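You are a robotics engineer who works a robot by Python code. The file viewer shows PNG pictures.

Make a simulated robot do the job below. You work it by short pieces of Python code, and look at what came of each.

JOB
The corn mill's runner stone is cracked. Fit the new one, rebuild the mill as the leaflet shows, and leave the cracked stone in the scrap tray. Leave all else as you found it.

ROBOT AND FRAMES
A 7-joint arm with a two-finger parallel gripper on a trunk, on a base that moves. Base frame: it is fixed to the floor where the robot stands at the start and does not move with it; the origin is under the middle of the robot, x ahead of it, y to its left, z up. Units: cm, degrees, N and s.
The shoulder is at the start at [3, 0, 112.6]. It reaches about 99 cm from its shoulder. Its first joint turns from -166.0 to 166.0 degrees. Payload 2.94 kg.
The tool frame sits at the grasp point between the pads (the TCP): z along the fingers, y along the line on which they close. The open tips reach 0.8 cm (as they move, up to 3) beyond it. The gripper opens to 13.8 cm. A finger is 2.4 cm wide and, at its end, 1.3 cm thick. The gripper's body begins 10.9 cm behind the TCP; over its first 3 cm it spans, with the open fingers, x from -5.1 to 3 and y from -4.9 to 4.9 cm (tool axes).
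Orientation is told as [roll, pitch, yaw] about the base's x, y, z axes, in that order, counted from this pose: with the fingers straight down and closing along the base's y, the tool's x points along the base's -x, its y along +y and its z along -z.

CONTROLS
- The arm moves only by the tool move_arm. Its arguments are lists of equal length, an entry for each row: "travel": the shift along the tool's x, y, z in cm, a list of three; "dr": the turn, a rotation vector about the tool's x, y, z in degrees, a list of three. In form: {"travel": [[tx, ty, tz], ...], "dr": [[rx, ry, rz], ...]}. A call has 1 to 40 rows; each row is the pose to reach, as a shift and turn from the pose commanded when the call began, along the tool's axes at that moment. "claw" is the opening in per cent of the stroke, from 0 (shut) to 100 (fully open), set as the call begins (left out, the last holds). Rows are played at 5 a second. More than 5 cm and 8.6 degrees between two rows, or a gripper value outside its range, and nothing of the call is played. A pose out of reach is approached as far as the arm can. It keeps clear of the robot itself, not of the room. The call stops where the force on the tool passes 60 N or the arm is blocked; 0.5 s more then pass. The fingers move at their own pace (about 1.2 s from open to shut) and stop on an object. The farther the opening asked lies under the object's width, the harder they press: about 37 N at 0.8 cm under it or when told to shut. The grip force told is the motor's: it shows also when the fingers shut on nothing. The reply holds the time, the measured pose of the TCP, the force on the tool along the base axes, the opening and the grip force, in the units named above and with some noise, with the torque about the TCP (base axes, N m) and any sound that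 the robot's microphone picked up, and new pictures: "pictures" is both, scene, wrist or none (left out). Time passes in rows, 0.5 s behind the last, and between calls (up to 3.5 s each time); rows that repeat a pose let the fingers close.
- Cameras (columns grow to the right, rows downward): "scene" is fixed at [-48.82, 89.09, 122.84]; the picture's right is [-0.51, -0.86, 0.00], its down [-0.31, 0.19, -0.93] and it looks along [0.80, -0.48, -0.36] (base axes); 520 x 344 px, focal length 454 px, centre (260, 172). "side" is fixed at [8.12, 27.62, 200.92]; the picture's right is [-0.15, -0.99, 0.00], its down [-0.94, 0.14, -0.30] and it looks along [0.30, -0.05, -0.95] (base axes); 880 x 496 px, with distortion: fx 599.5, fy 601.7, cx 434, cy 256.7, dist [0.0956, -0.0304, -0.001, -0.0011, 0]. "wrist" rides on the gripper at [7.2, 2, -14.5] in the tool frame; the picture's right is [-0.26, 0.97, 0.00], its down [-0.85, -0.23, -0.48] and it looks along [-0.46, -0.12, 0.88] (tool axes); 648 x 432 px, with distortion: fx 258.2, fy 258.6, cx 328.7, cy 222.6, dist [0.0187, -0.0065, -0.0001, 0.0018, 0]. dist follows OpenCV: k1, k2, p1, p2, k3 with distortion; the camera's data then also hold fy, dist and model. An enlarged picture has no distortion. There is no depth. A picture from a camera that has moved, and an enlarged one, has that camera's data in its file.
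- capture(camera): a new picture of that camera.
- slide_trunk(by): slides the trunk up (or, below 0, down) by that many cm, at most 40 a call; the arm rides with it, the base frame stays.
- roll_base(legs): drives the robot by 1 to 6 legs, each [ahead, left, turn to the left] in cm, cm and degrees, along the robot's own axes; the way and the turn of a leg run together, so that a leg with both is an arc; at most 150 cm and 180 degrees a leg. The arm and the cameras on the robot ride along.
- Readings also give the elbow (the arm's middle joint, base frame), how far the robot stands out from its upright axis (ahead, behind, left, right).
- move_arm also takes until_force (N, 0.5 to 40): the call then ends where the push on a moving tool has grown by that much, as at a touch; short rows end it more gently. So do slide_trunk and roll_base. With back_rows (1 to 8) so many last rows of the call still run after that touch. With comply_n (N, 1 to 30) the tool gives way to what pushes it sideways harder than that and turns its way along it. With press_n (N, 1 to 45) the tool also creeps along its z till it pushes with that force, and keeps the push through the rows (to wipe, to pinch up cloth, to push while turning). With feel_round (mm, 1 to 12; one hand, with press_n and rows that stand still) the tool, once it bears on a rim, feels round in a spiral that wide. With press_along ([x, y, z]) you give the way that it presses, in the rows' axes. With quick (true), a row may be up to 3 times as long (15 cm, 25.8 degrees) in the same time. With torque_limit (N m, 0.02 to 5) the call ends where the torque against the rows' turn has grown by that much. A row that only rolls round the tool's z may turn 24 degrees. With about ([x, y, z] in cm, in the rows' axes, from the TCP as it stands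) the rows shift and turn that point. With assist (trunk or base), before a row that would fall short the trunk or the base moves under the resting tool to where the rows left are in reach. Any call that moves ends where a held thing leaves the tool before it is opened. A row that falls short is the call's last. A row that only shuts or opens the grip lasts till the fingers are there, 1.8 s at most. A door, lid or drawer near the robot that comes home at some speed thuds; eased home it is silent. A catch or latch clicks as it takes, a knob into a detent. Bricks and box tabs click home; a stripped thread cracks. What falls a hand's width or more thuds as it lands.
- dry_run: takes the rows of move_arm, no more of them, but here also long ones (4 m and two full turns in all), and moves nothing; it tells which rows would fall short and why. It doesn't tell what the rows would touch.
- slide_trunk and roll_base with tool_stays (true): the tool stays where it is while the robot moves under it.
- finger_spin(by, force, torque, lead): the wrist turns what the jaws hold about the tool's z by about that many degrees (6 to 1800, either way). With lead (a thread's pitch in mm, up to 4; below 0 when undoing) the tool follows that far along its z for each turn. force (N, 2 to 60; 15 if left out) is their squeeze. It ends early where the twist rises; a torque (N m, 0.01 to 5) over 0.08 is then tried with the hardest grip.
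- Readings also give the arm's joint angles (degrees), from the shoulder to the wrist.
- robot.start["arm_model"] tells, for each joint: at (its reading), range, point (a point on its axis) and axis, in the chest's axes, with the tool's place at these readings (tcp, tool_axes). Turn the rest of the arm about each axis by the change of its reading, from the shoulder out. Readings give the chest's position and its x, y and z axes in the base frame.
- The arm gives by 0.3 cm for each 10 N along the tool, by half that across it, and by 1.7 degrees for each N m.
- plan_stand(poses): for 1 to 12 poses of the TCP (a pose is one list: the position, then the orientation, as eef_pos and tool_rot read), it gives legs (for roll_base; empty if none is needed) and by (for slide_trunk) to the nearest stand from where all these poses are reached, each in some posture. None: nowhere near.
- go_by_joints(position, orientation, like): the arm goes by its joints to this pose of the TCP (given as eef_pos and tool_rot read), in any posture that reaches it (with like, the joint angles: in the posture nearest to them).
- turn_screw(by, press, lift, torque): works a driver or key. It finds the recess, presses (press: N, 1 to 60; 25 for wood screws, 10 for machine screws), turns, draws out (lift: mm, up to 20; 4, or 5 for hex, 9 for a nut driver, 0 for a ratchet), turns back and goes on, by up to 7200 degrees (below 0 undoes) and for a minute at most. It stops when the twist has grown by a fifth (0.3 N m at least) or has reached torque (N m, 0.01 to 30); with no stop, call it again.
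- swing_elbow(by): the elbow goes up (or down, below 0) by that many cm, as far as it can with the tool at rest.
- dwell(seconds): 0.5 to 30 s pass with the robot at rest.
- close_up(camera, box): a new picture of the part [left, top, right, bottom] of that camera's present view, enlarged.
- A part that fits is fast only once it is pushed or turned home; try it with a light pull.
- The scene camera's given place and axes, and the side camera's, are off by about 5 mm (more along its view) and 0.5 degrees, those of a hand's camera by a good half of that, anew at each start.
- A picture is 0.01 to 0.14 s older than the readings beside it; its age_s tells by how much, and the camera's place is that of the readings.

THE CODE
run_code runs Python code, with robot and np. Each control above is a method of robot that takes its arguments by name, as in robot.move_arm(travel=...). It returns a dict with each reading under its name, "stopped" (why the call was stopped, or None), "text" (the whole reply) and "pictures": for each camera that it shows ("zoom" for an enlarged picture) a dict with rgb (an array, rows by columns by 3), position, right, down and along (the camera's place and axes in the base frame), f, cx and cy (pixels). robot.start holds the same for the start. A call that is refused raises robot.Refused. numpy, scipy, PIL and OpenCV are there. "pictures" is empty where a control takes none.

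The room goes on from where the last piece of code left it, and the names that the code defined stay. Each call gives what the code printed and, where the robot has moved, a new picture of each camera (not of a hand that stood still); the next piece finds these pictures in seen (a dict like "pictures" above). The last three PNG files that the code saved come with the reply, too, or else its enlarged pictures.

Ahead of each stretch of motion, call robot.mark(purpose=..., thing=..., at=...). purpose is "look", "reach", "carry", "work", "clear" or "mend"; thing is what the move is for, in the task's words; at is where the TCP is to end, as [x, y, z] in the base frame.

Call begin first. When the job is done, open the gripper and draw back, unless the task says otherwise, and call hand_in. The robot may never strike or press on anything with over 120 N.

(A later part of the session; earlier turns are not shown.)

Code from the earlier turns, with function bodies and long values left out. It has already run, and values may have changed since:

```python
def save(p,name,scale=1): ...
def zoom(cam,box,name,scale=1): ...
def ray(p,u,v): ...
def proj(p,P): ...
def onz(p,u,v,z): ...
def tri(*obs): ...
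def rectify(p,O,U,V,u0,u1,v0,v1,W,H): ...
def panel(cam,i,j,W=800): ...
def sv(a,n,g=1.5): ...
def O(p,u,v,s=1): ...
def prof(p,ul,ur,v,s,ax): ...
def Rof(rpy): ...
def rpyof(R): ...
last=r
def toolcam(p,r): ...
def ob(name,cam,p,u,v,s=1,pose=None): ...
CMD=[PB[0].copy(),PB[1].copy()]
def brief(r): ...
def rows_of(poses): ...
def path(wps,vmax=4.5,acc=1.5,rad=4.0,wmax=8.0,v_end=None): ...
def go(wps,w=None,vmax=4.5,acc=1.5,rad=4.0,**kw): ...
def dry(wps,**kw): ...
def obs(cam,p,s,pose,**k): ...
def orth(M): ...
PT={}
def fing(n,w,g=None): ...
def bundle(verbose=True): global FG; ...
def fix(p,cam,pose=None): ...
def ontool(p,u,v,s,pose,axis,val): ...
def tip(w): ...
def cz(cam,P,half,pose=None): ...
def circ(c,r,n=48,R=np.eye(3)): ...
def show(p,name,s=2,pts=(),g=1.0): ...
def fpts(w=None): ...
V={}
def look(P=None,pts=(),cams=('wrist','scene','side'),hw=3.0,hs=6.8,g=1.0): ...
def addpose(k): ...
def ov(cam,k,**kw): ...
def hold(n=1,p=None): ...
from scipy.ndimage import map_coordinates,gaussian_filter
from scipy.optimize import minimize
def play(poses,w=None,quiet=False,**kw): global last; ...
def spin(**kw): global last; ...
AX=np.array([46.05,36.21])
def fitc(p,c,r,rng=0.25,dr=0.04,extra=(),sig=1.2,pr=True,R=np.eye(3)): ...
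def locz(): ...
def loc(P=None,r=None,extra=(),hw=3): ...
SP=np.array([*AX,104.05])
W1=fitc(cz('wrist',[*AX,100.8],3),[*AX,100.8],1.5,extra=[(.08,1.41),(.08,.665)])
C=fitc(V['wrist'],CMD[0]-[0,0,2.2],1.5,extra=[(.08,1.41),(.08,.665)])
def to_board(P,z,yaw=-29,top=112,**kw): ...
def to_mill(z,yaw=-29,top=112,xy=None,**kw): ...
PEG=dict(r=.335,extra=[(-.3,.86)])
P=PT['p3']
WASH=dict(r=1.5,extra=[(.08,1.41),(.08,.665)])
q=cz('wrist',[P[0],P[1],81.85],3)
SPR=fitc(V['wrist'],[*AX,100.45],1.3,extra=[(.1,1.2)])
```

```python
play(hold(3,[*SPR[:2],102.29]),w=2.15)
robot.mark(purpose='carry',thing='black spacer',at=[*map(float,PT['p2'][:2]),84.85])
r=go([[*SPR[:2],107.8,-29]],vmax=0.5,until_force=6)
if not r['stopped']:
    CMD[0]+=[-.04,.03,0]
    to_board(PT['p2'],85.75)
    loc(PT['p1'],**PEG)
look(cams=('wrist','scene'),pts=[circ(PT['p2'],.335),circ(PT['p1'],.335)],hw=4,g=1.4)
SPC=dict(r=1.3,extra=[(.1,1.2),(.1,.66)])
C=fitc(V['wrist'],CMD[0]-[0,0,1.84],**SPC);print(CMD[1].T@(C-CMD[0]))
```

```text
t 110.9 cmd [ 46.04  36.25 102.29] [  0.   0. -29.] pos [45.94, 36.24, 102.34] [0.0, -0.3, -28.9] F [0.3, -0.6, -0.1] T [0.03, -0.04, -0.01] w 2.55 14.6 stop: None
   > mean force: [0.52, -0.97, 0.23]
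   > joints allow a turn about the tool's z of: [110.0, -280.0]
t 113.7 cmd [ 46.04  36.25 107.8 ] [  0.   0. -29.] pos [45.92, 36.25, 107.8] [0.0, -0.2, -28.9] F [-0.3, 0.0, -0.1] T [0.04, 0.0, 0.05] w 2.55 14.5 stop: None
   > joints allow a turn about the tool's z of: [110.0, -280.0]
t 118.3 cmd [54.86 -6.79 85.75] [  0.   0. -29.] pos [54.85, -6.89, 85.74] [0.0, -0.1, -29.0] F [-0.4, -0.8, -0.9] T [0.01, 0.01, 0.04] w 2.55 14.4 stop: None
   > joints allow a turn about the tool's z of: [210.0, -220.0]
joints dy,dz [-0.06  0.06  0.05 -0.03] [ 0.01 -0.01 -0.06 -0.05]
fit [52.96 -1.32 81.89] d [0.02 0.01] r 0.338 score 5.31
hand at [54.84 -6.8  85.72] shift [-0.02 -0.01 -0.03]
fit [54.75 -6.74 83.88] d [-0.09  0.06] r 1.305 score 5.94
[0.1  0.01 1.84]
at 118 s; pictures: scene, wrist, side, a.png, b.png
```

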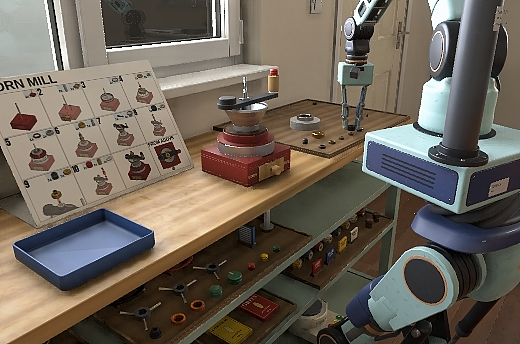

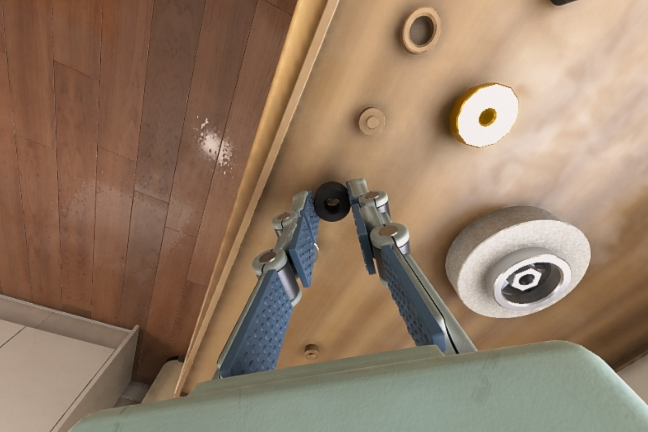

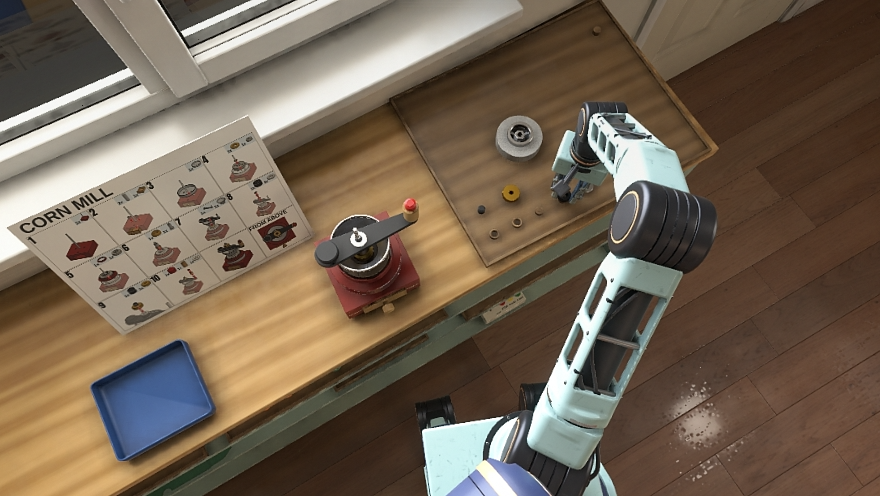

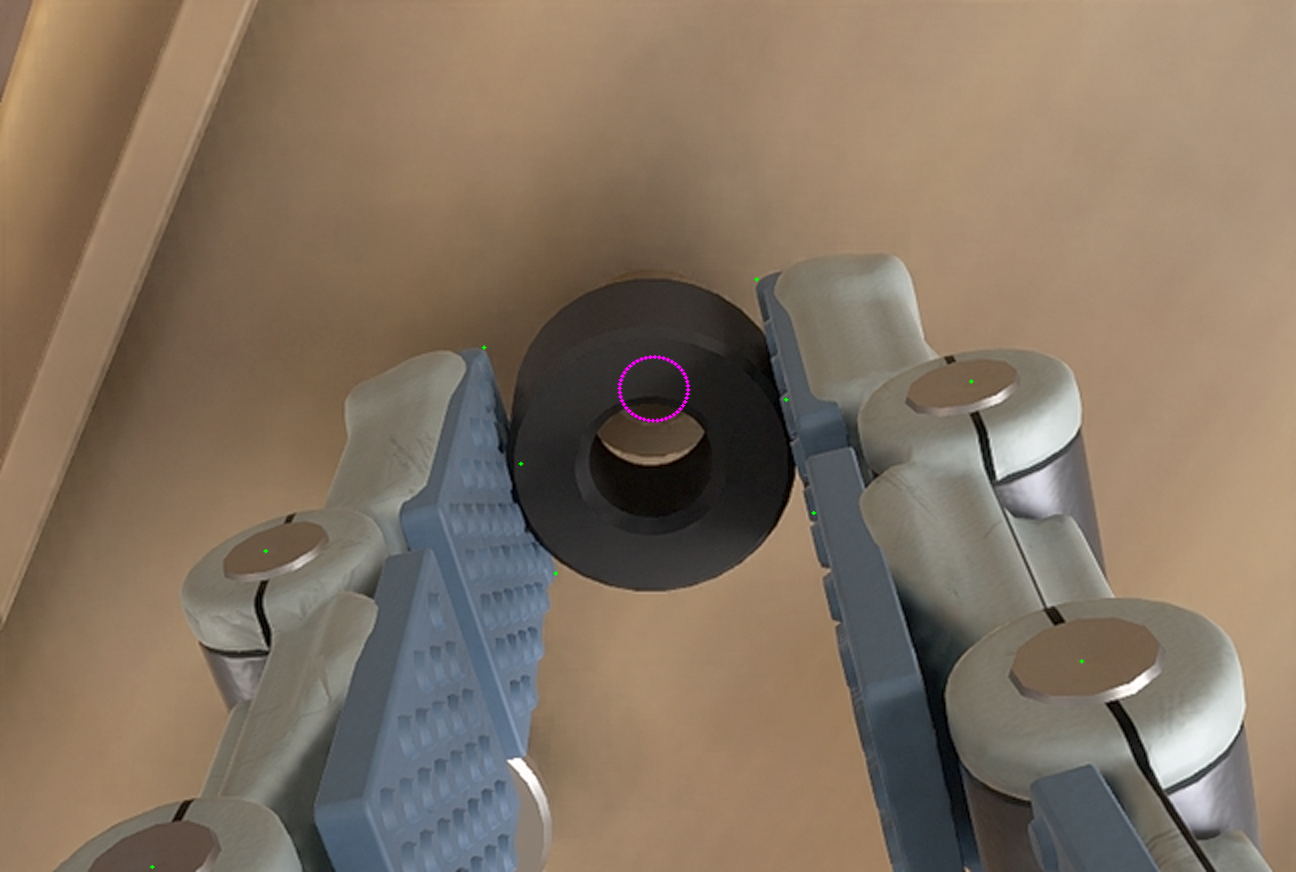

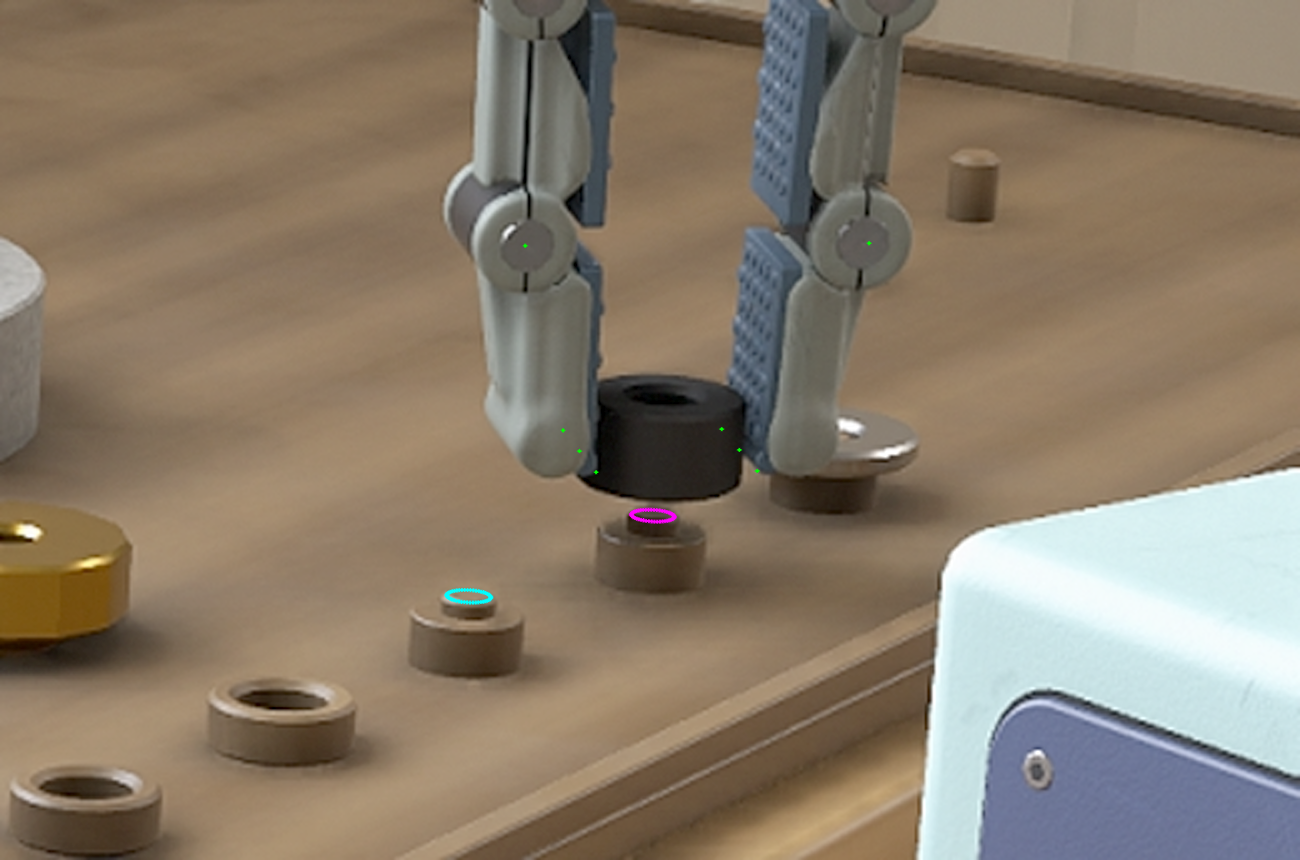

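```python
P=PT['p2']
go([[P[0]+.04,P[1]-.03,84.85,-29]],vmax=0.25,until_force=4)
robot.mark(purpose='clear',thing='black spacer',at=[*map(float,CMD[0])])
play(hold(1),w=3.5)
q=cz('wrist',[P[0],P[1],83.0],3);SPB=fitc(q,[P[0],P[1],83.0],**SPC);show(q,'c.png',1.2,g=1.4)
YC=-72.9
robot.mark(purpose='reach',thing='lower washer',at=[*map(float,AX),101.55])
to_mill(102.4,YC)
loc(SP,.3)
look(cams=('wrist','scene'),pts=[circ([*AX,98.97],1.5)])
W2=fitc(V['wrist'],[*AX,98.97],**WASH)
```

```text
t 119.5 cmd [54.9  -6.82 84.85] [  0.   0. -29.] pos [54.95, -6.84, 84.93] [0.0, -0.1, -29.0] F [-0.4, 0.2, -1.1] T [-0.03, -0.01, 0.0] w 2.55 14.3 stop: None
   > joints allow a turn about the tool's z of: [210.0, -220.0]
t 120.0 cmd [54.9  -6.82 84.85] [  0.   0. -29.] pos [54.94, -6.84, 84.92] [0.0, -0.1, -29.0] F [0.0, 0.8, -0.2] T [0.05, -0.01, -0.01] w 3.49 0.0 stop: None
   > mean force: [-0.21, -0.29, 0.08]
   > joints allow a turn about the tool's z of: [210.0, -220.0]
fit [54.81 -6.75 83.  ] d [-0.06  0.04] r 1.299 score 6.55
t 125.0 cmd [ 46.05  36.21 102.4 ] [  0.    0.  -72.9] pos [45.85, 36.36, 102.51] [0.1, -0.2, -72.9] F [0.0, 0.5, 0.1] T [0.02, -0.01, -0.01] w 3.49 0.0 stop: None
   > joints allow a turn about the tool's z of: [70.0, -320.0]
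joints dy,dz [0.16 0.21 0.27 0.12] [-0.05  0.01 -0.02 -0.03]
fit [ 46.33  36.13 104.05] d [ 0.28 -0.08] r 0.293 score 3.32
hand at [ 45.96  36.35 102.38] shift [-0.09  0.14 -0.02]
fit [46.01 36.18 98.97] d [-0.04 -0.03] r 1.503 score 12.80
at 125 s; pictures: scene, wrist, side, c.png, a.png, b.png
```

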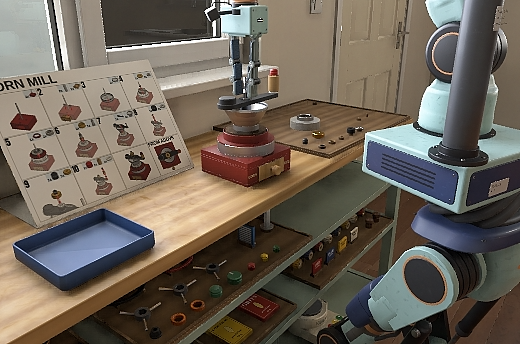

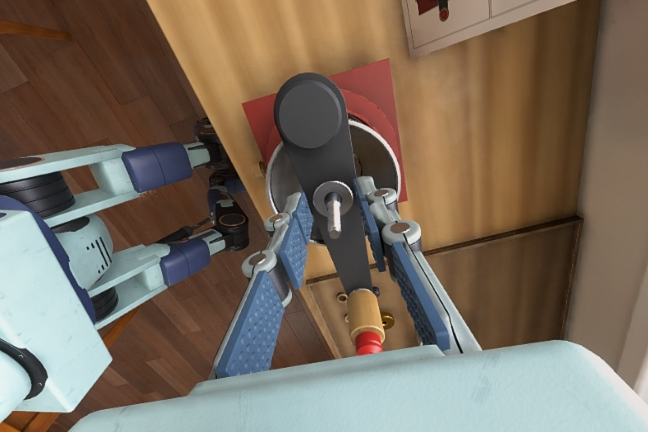

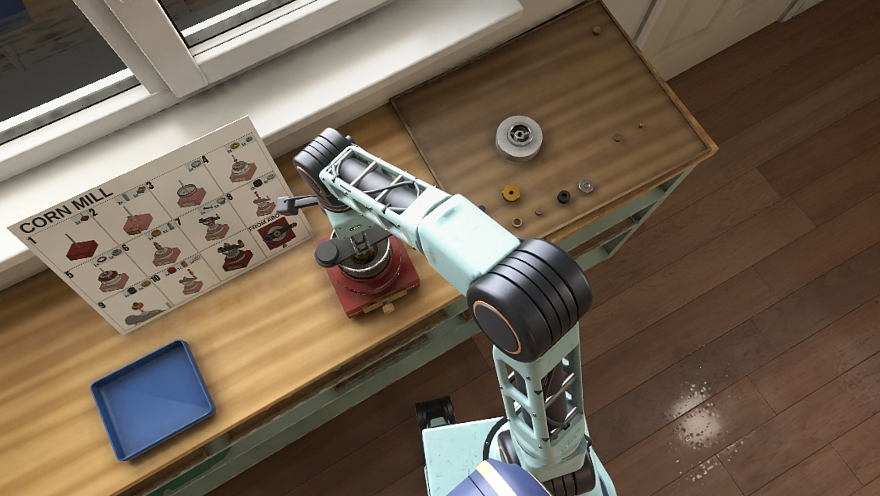

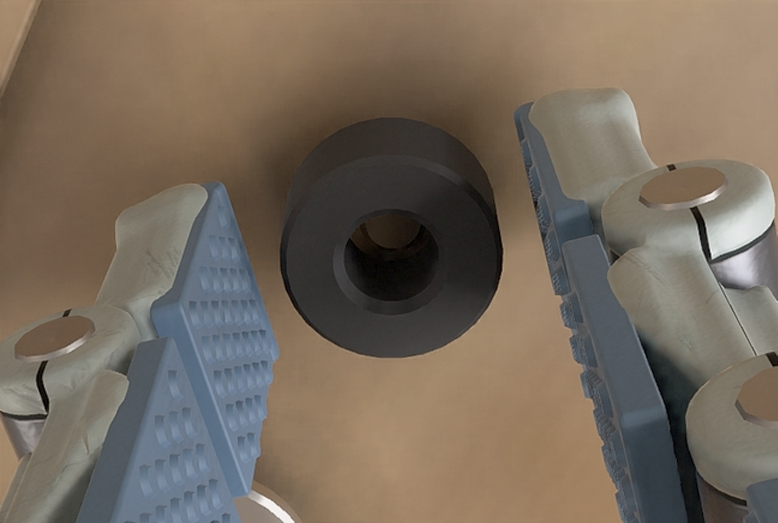

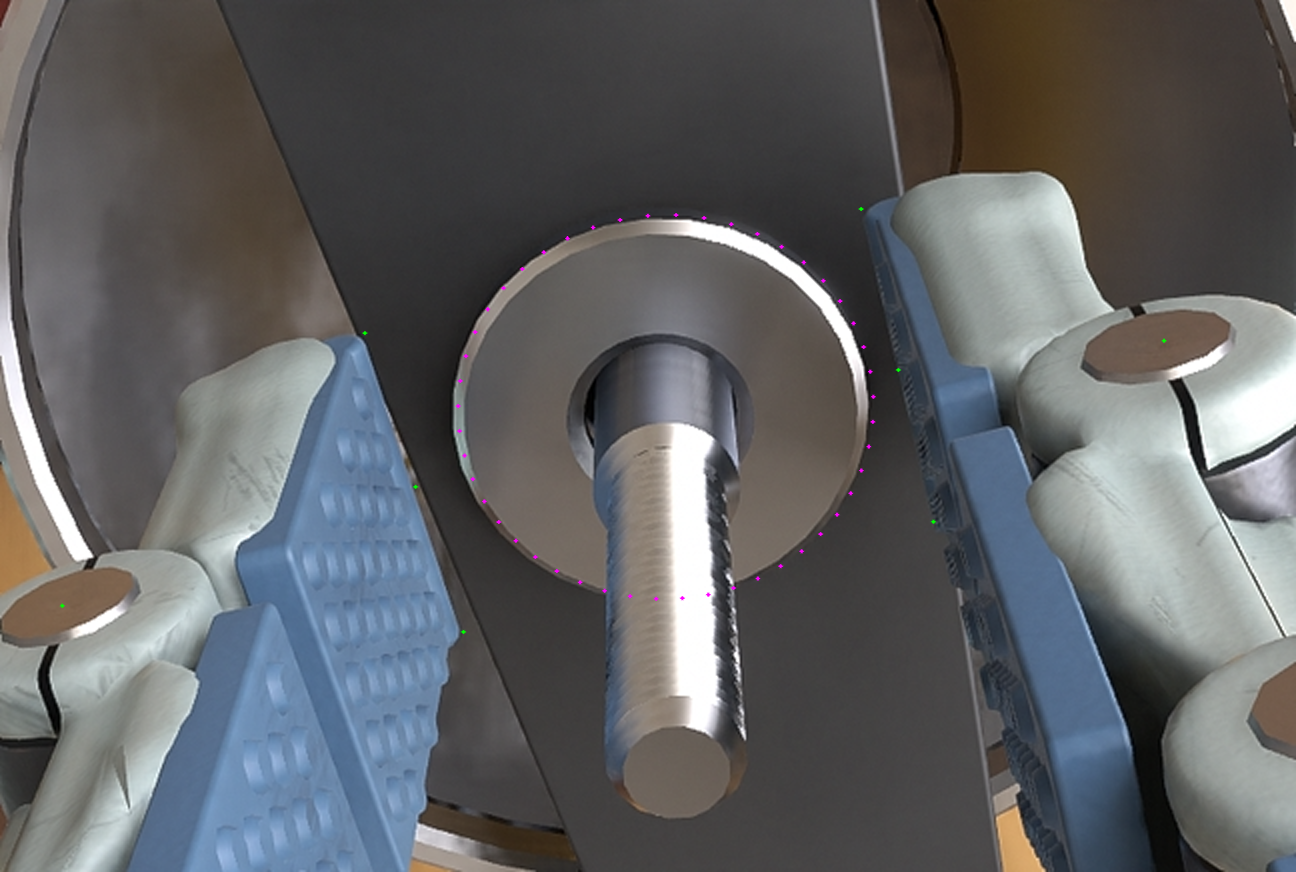

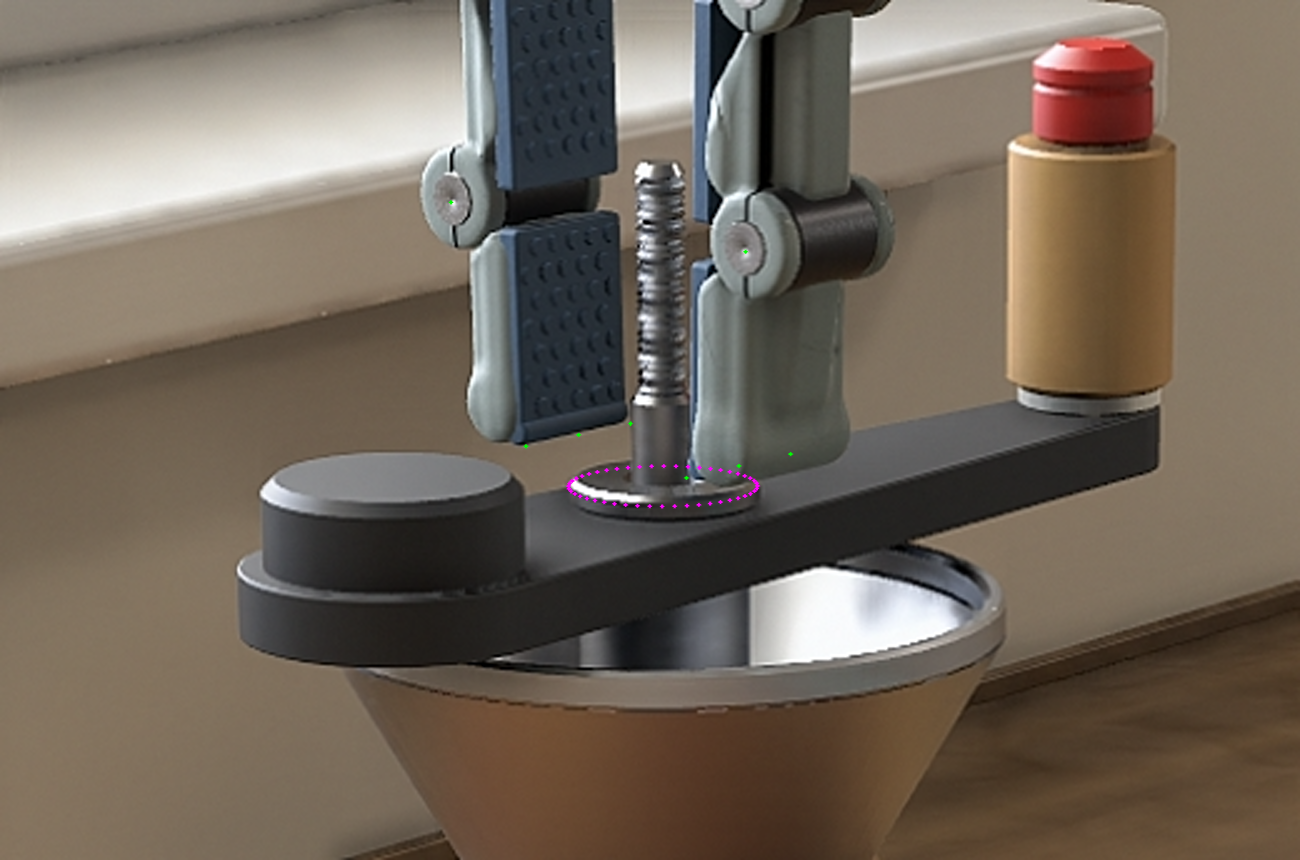

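```python
for a in[(218,0),(350,310),(470,600),(582,870),(872,0),(898,190),(960,570),(1000,865)]:
    P=onz(*O(V['wrist'],*a,2),98.7);print(CMD[1].T@(P-[*AX,98.7]))
t=CMD[0][:2]+.6*(W2[:2]-CMD[0][:2])
r=go([[*t,102.05,YC],[*t,101.3,YC]],vmax=0.1,until_force=2.5,rad=.1)
locz()
look(cams=('wrist','scene'),pts=[circ([*AX,98.97],1.5)])
```

```text
[ 3.61 -2.21  0.  ]
[ 1.25 -2.02  0.  ]
[-1.22 -1.84  0.  ]
[-3.79 -1.66  0.  ]
[2.48 2.09 0.  ]
[1.12 1.98 0.  ]
[-1.92  1.81  0.  ]
[-4.6  1.6  0. ]
t 128.0 cmd [ 45.99  36.25 101.66] [  0.    0.  -72.9] pos [46.07, 36.18, 101.66] [0.3, -0.1, -72.8] F [0.2, -0.3, 0.6] T [0.0, 0.02, -0.02] w 3.49 0.1 stop: stopped in row 11: the force on the tool changed by as much as was asked; the commanded pose now lies on the row's line, as far along as the tool got
   > joints allow a turn about the tool's z of: [70.0, -320.0]
   > stopped in row 11: the force on the tool changed by as much as was asked; the commanded pose now lies on the row's line, as far along as the tool got
joints dy,dz [0.05 0.11 0.13 0.  ] [-0.02 -0.01 -0.07 -0.08]
at 128 s; pictures: scene, wrist, side, a.png, b.png
```

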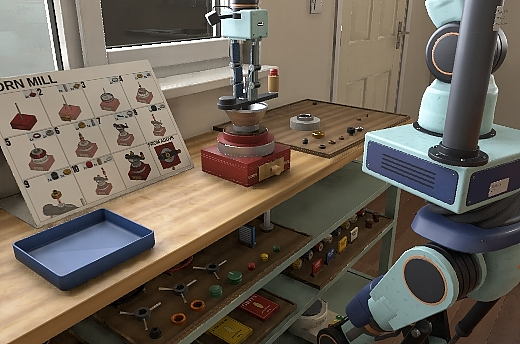

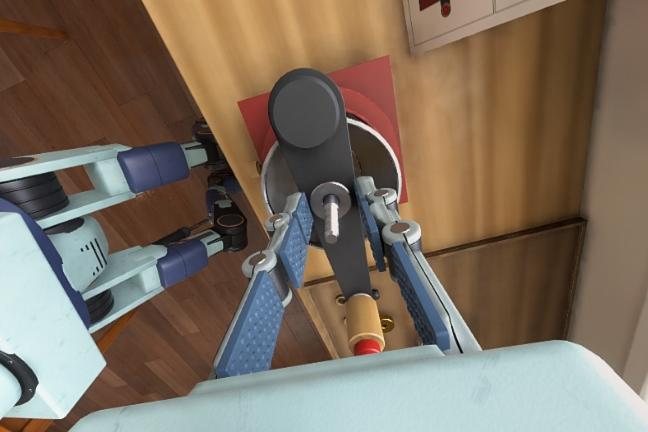

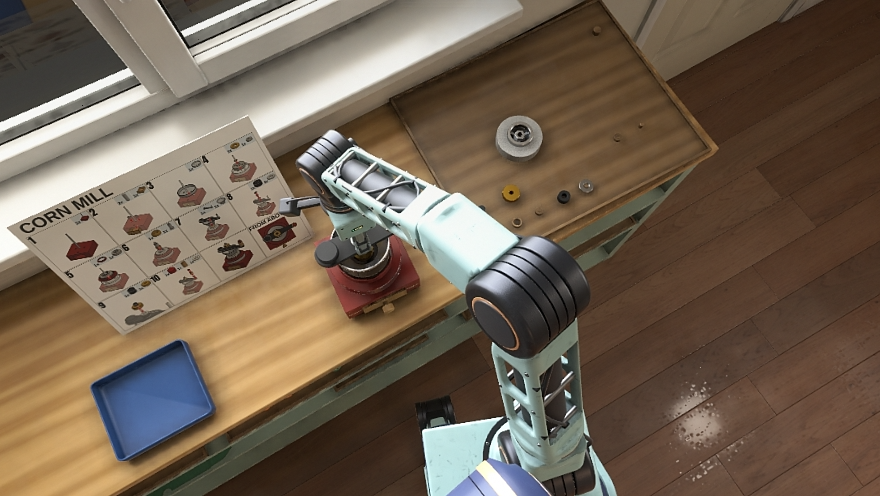

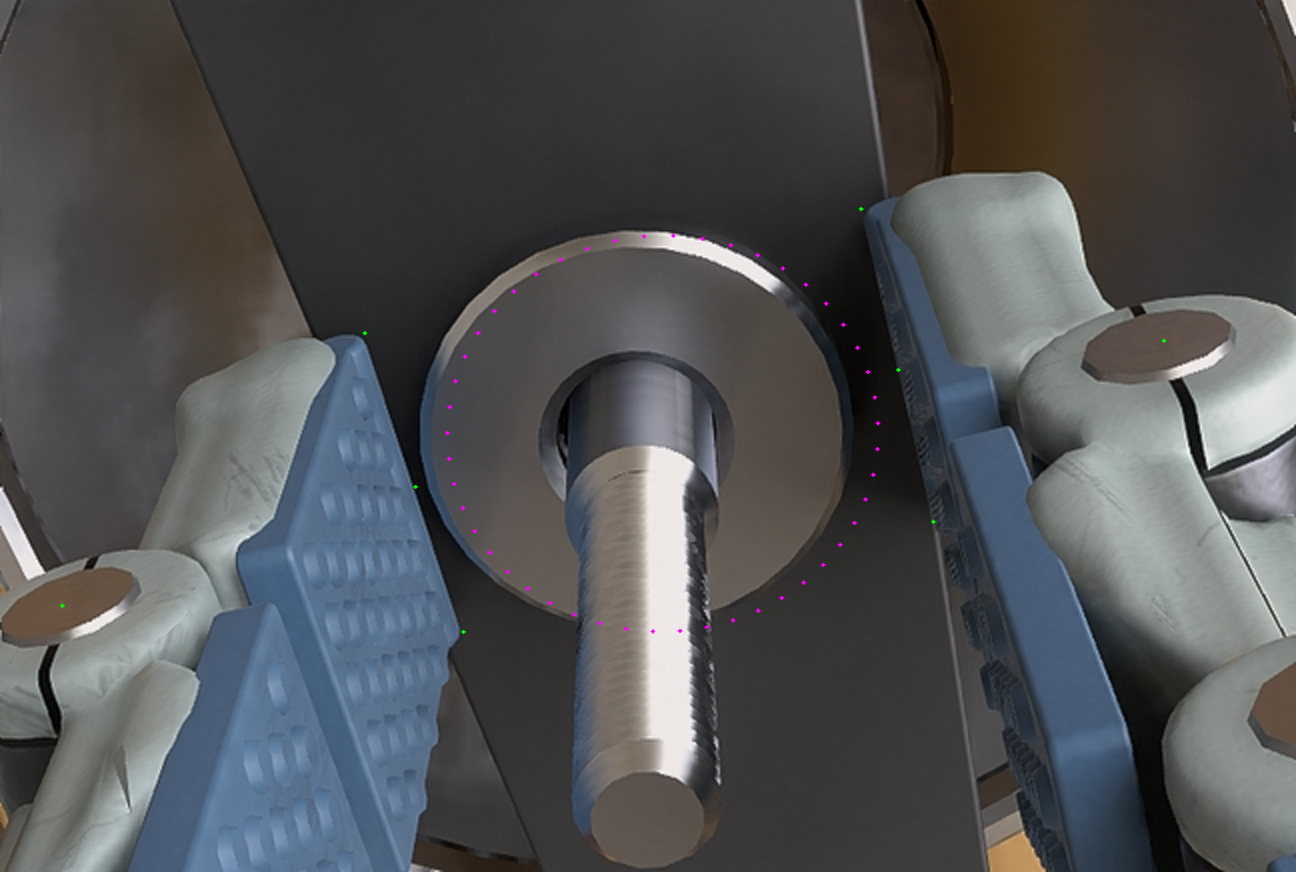

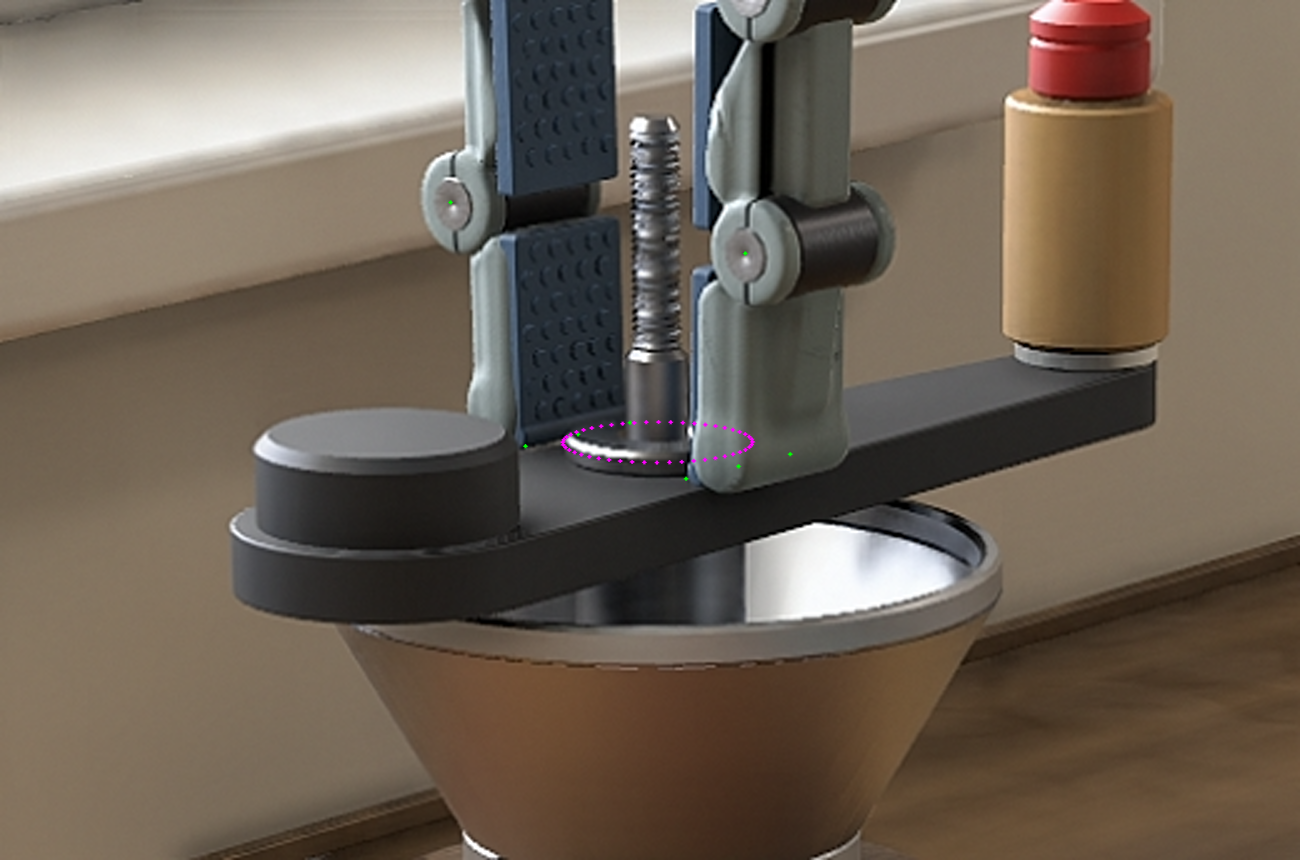

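```python
t=CMD[0]-.06*CMD[1][:,1]
play(hold(3,t),w=2.5)
robot.mark(purpose='carry',thing='lower washer',at=[*map(float,PT['p1'][:2]),84.5])
r=go([[t[0],t[1],107.5,YC]],vmax=0.5,acc=.25,until_force=6)
loc()
look(cams=('wrist','scene'))
C=fitc(V['wrist'],CMD[0]-[0,0,2.65],**WASH);print(CMD[1].T@(C-CMD[0]))
```

```text
t 128.9 cmd [ 45.93  36.23 101.66] [  0.    0.  -72.9] pos [46.06, 36.18, 101.66] [0.2, -0.1, -72.8] F [0.3, -0.6, -0.3] T [0.0, -0.02, 0.0] w 2.84 14.7 stop: None
   > mean force: [-0.26, -0.19, 0.57]
   > joints allow a turn about the tool's z of: [70.0, -320.0]
t 132.0 cmd [ 45.93  36.23 107.5 ] [  0.    0.  -72.9] pos [46.01, 36.12, 107.3] [0.3, -0.1, -72.8] F [-1.0, 0.4, 0.2] T [-0.03, 0.03, -0.02] w 2.84 14.5 stop: None
   > joints allow a turn about the tool's z of: [70.0, -320.0]
joints dy,dz [-0.1  -0.01  0.   -0.11] [-0.07 -0.08 -0.11 -0.13]
hand at [ 45.88  36.21 107.4 ] shift [-0.05 -0.02 -0.1 ]
fit [ 45.86  36.23 104.75] d [-0.02  0.02] r 1.509 score 10.06
[ 0.02 -0.01  2.65]
at 132 s; pictures: scene, wrist, side, a.png, b.png
```

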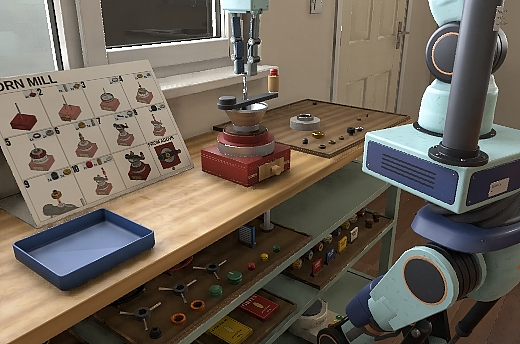

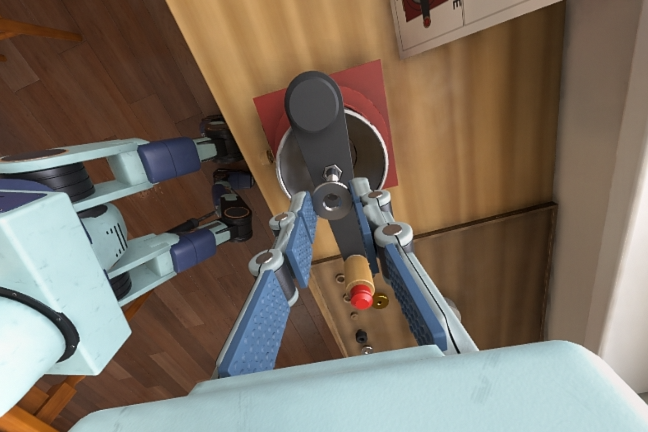

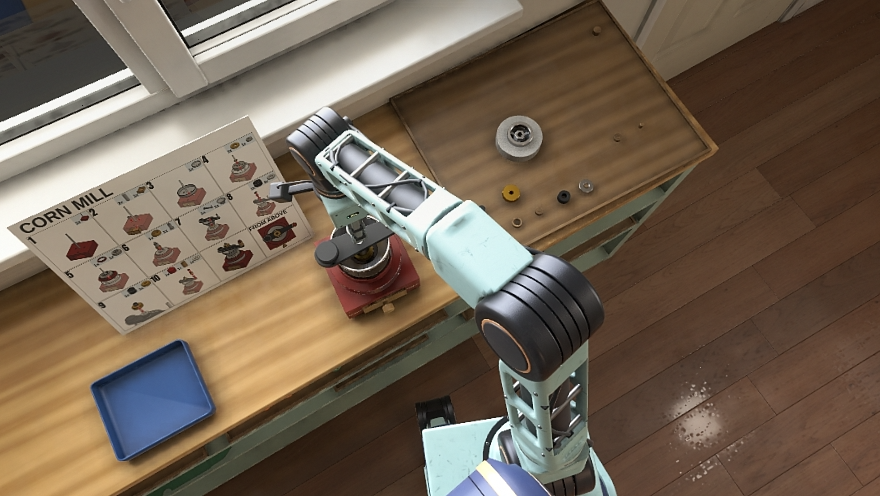

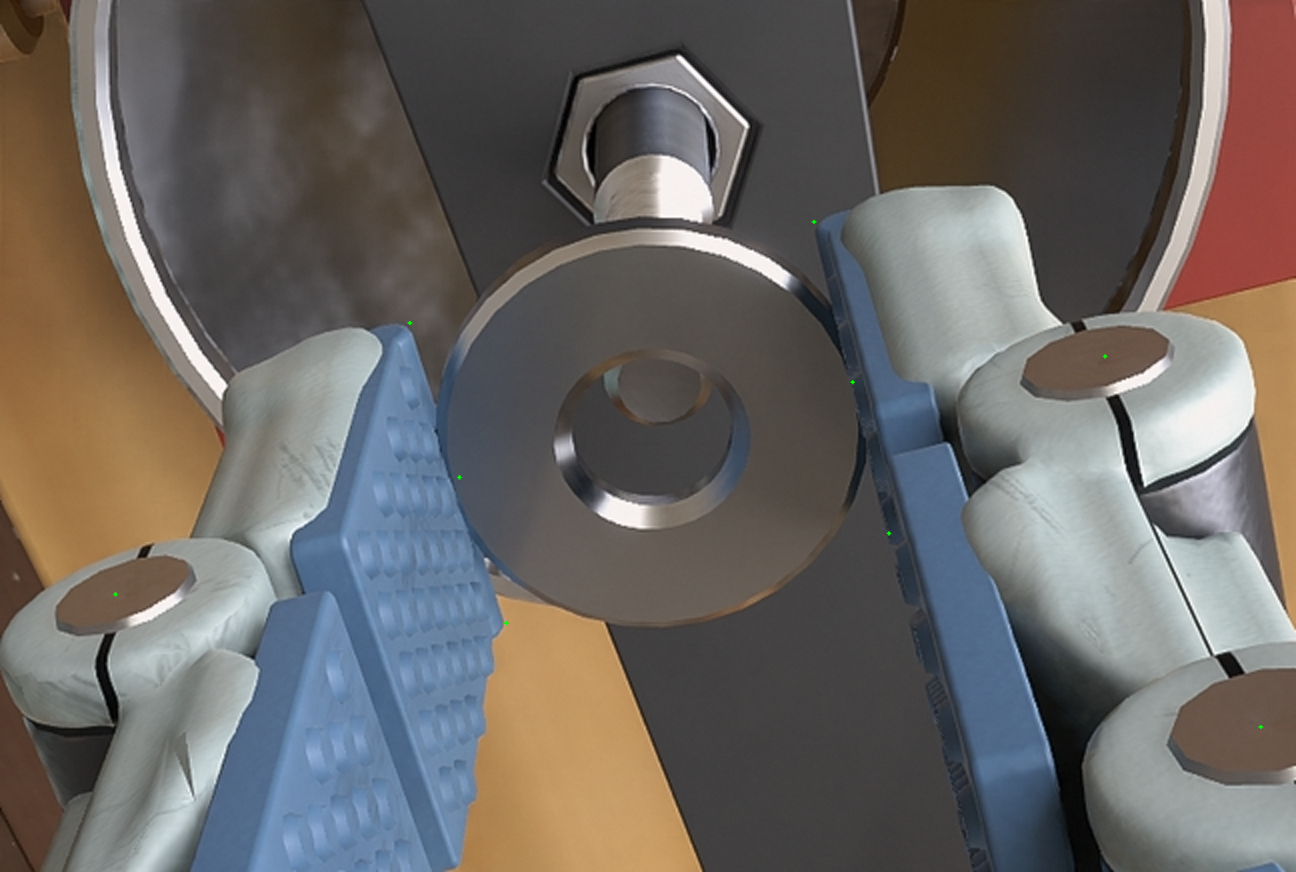

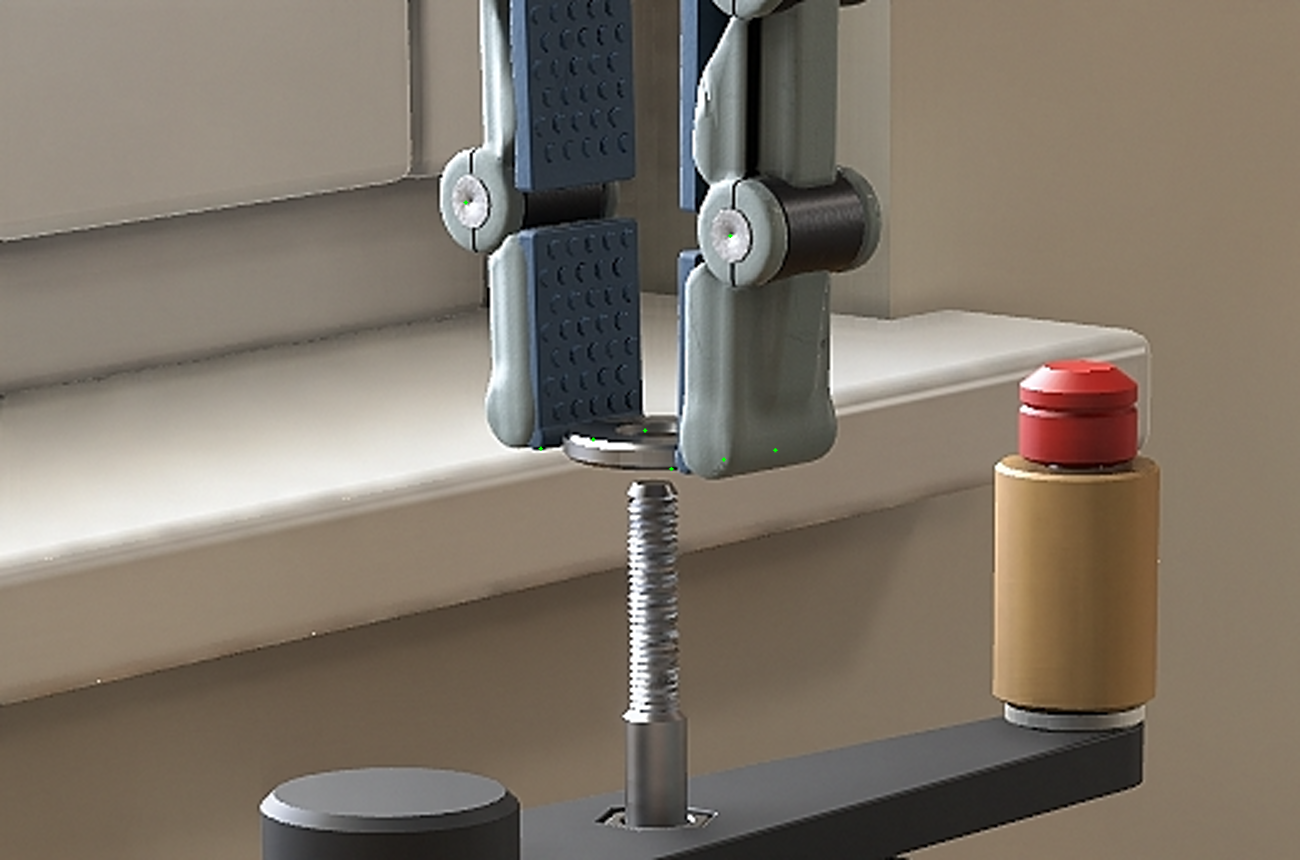

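```python
HEX0=V['wrist']
CMD[0]=np.array([45.97,36.17,107.42])
to_board(PT['p1'],85.4,YC)
CUP=dict(r=.78,extra=[(0,1.0)])
loc(PT['cup2'],**CUP)
look(cams=('wrist','scene'),pts=[circ(PT['cup2'],.78),circ(PT['p1'],.335)],hw=6.5,g=1.4)
C=fitc(V['wrist'],CMD[0]-[0,0,2.65],**WASH);print(CMD[1].T@(C-CMD[0]),C-PT['p1'])
```

```text
t 136.5 cmd [52.94 -1.33 85.4 ] [  0.    0.  -72.9] pos [52.99, -1.3, 85.42] [0.2, -0.1, -72.8] F [0.3, -0.3, -1.1] T [0.0, 0.0, -0.03] w 2.84 14.3 stop: None
   > joints allow a turn about the tool's z of: [160.0, -280.0]
joints dy,dz [-0.07  0.09  0.12 -0.  ] [ 0.01  0.03 -0.03 -0.03]
fit [51.05  3.84 81.53] d [-0.05 -0.01] r 0.759 score 3.91
hand at [53.02 -1.31 85.39] shift [ 0.08  0.02 -0.01]
fit [53.01 -1.3  82.74] d [-0.01  0.01] r 1.508 score 9.69
[ 0.01 -0.01  2.65] [0.07 0.03 0.85]
at 136 s; pictures: scene, wrist, side, a.png, b.png
```

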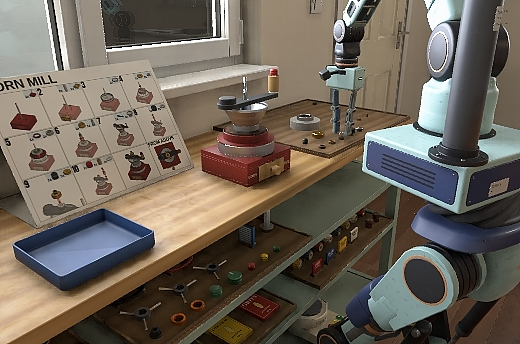

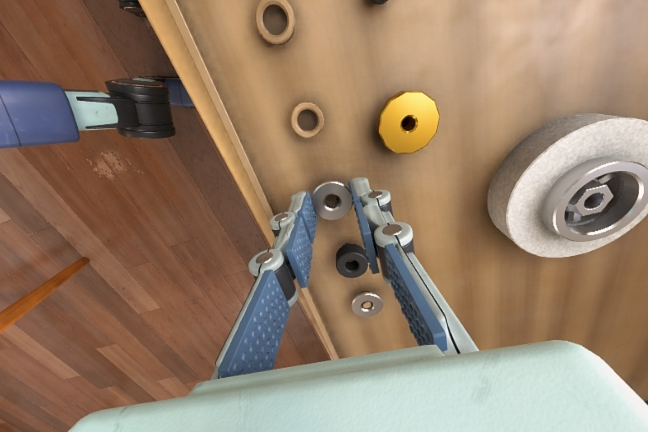

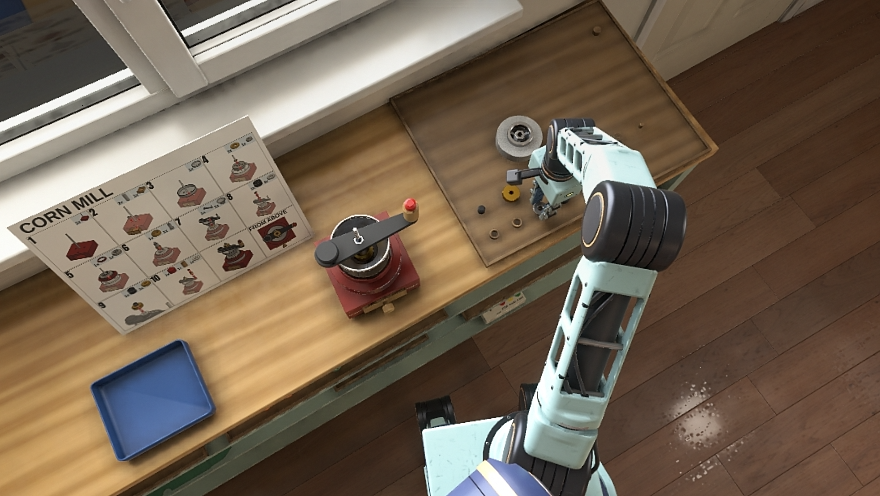

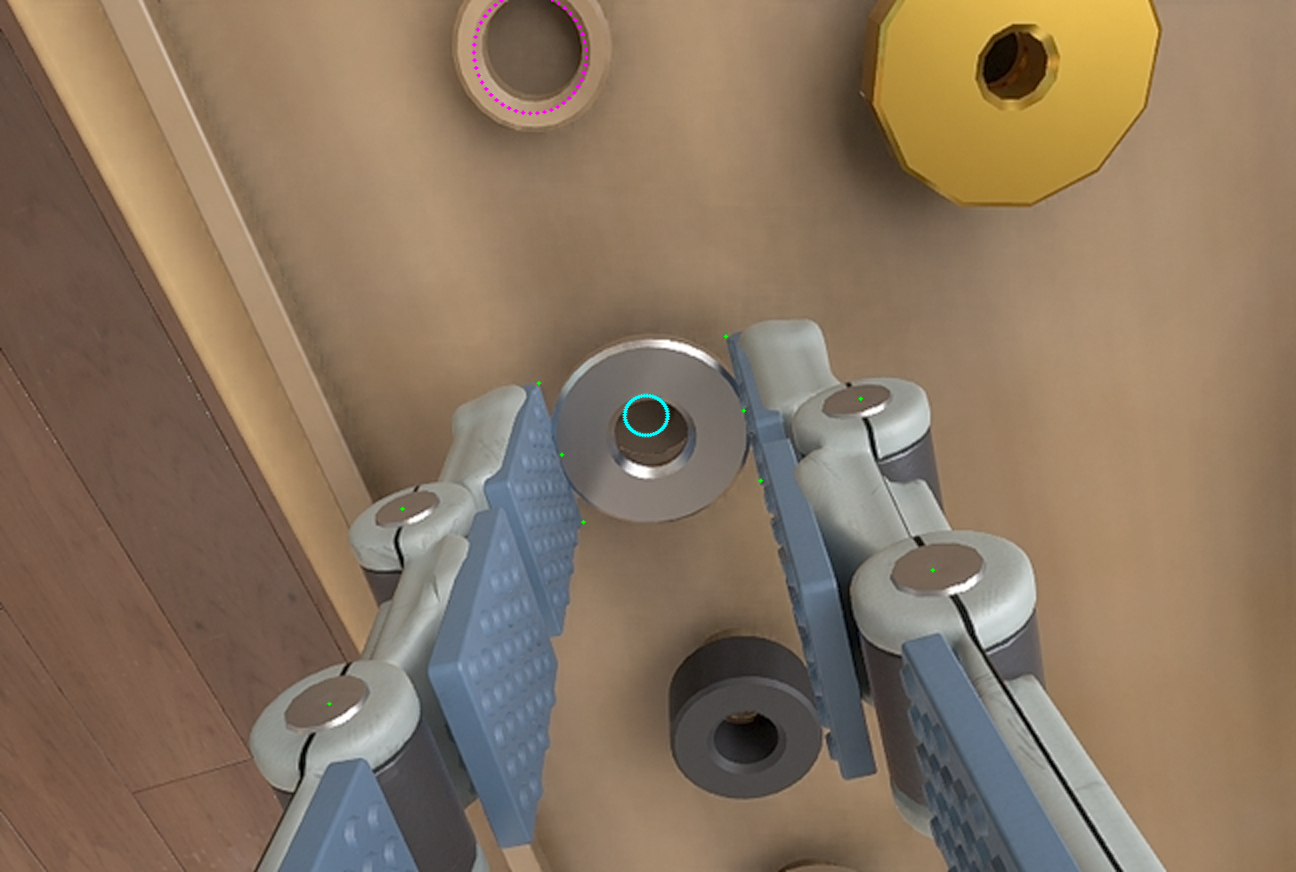

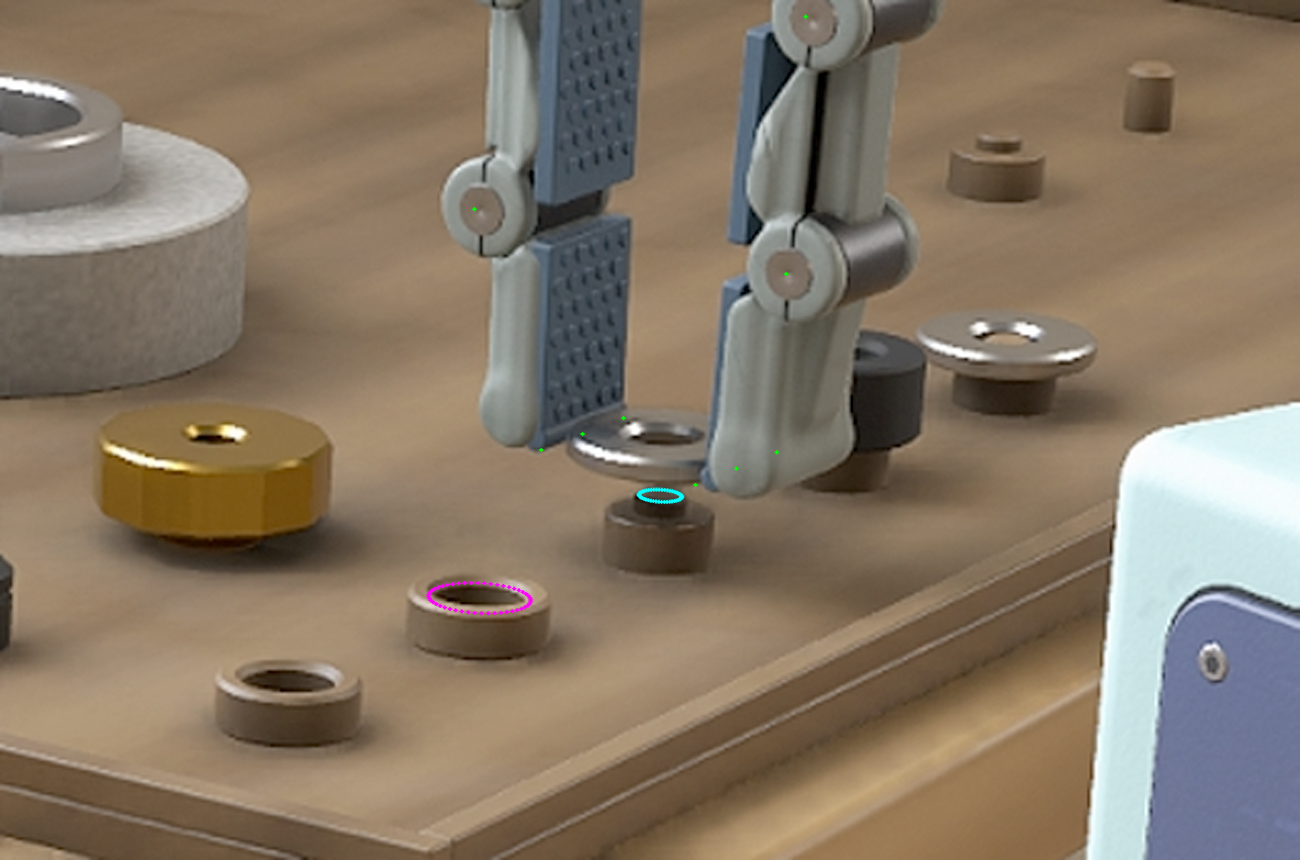

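```python
P=PT['p1'];t=CMD[0][:2]+.3*(P[:2]-CMD[0][:2])
go([[*t,84.52,YC]],vmax=0.25,until_force=4)
robot.mark(purpose='clear',thing='lower washer',at=[*map(float,CMD[0])])
play(hold(1),w=4.0)
q=cz('wrist',[P[0],P[1],81.85],3);WB=fitc(q,[P[0],P[1],81.85],**WASH);show(q,'c.png',1.2)
GX=AX-0.7*Rof([0,0,YC])[:2,0]
robot.mark(purpose='reach',thing='crank',at=[*map(float,GX),100.65])
to_mill(100.68,YC,xy=GX,w=5.6)
loc(SP,.3)
look(cams=('wrist','scene'),pts=[circ([*AX,98.7],1.1),circ(SP,.3)])
```

```text
t 137.6 cmd [52.99 -1.32 84.52] [  0.    0.  -72.9] pos [52.91, -1.39, 84.53] [0.2, -0.1, -72.8] F [-0.2, 0.4, 2.3] T [-0.07, 0.01, -0.02] w 2.84 14.1 stop: None
   > joints allow a turn about the tool's z of: [160.0, -280.0]
t 138.1 cmd [52.99 -1.32 84.52] [  0.    0.  -72.9] pos [53.04, -1.3, 84.45] [0.2, -0.1, -72.8] F [-0.1, 0.8, -0.1] T [-0.01, -0.03, -0.03] w 3.99 0.0 stop: None
   > mean force: [-0.35, 0.38, 0.16]
   > joints allow a turn about the tool's z of: [160.0, -280.0]
fit [52.98 -1.36 81.85] d [ 0.05 -0.03] r 1.519 score 11.91
t 142.9 cmd [ 46.26  35.54 100.68] [  0.    0.  -72.9] pos [46.2, 35.53, 100.7] [0.2, -0.1, -72.8] F [0.0, -0.4, -0.1] T [0.0, -0.02, -0.02] w 5.59 0.1 stop: None
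   > joints allow a turn about the tool's z of: [70.0, -320.0]
joints dy,dz [-0.08 -0.08  0.04 -0.17] [0.06 0.11 0.04 0.05]
fit [ 46.09  36.25 104.05] d [0.04 0.04] r 0.294 score 3.36
hand at [ 46.15  35.48 100.75] shift [-0.11 -0.06  0.07]
at 143 s; pictures: scene, wrist, side, c.png, a.png, b.png
```

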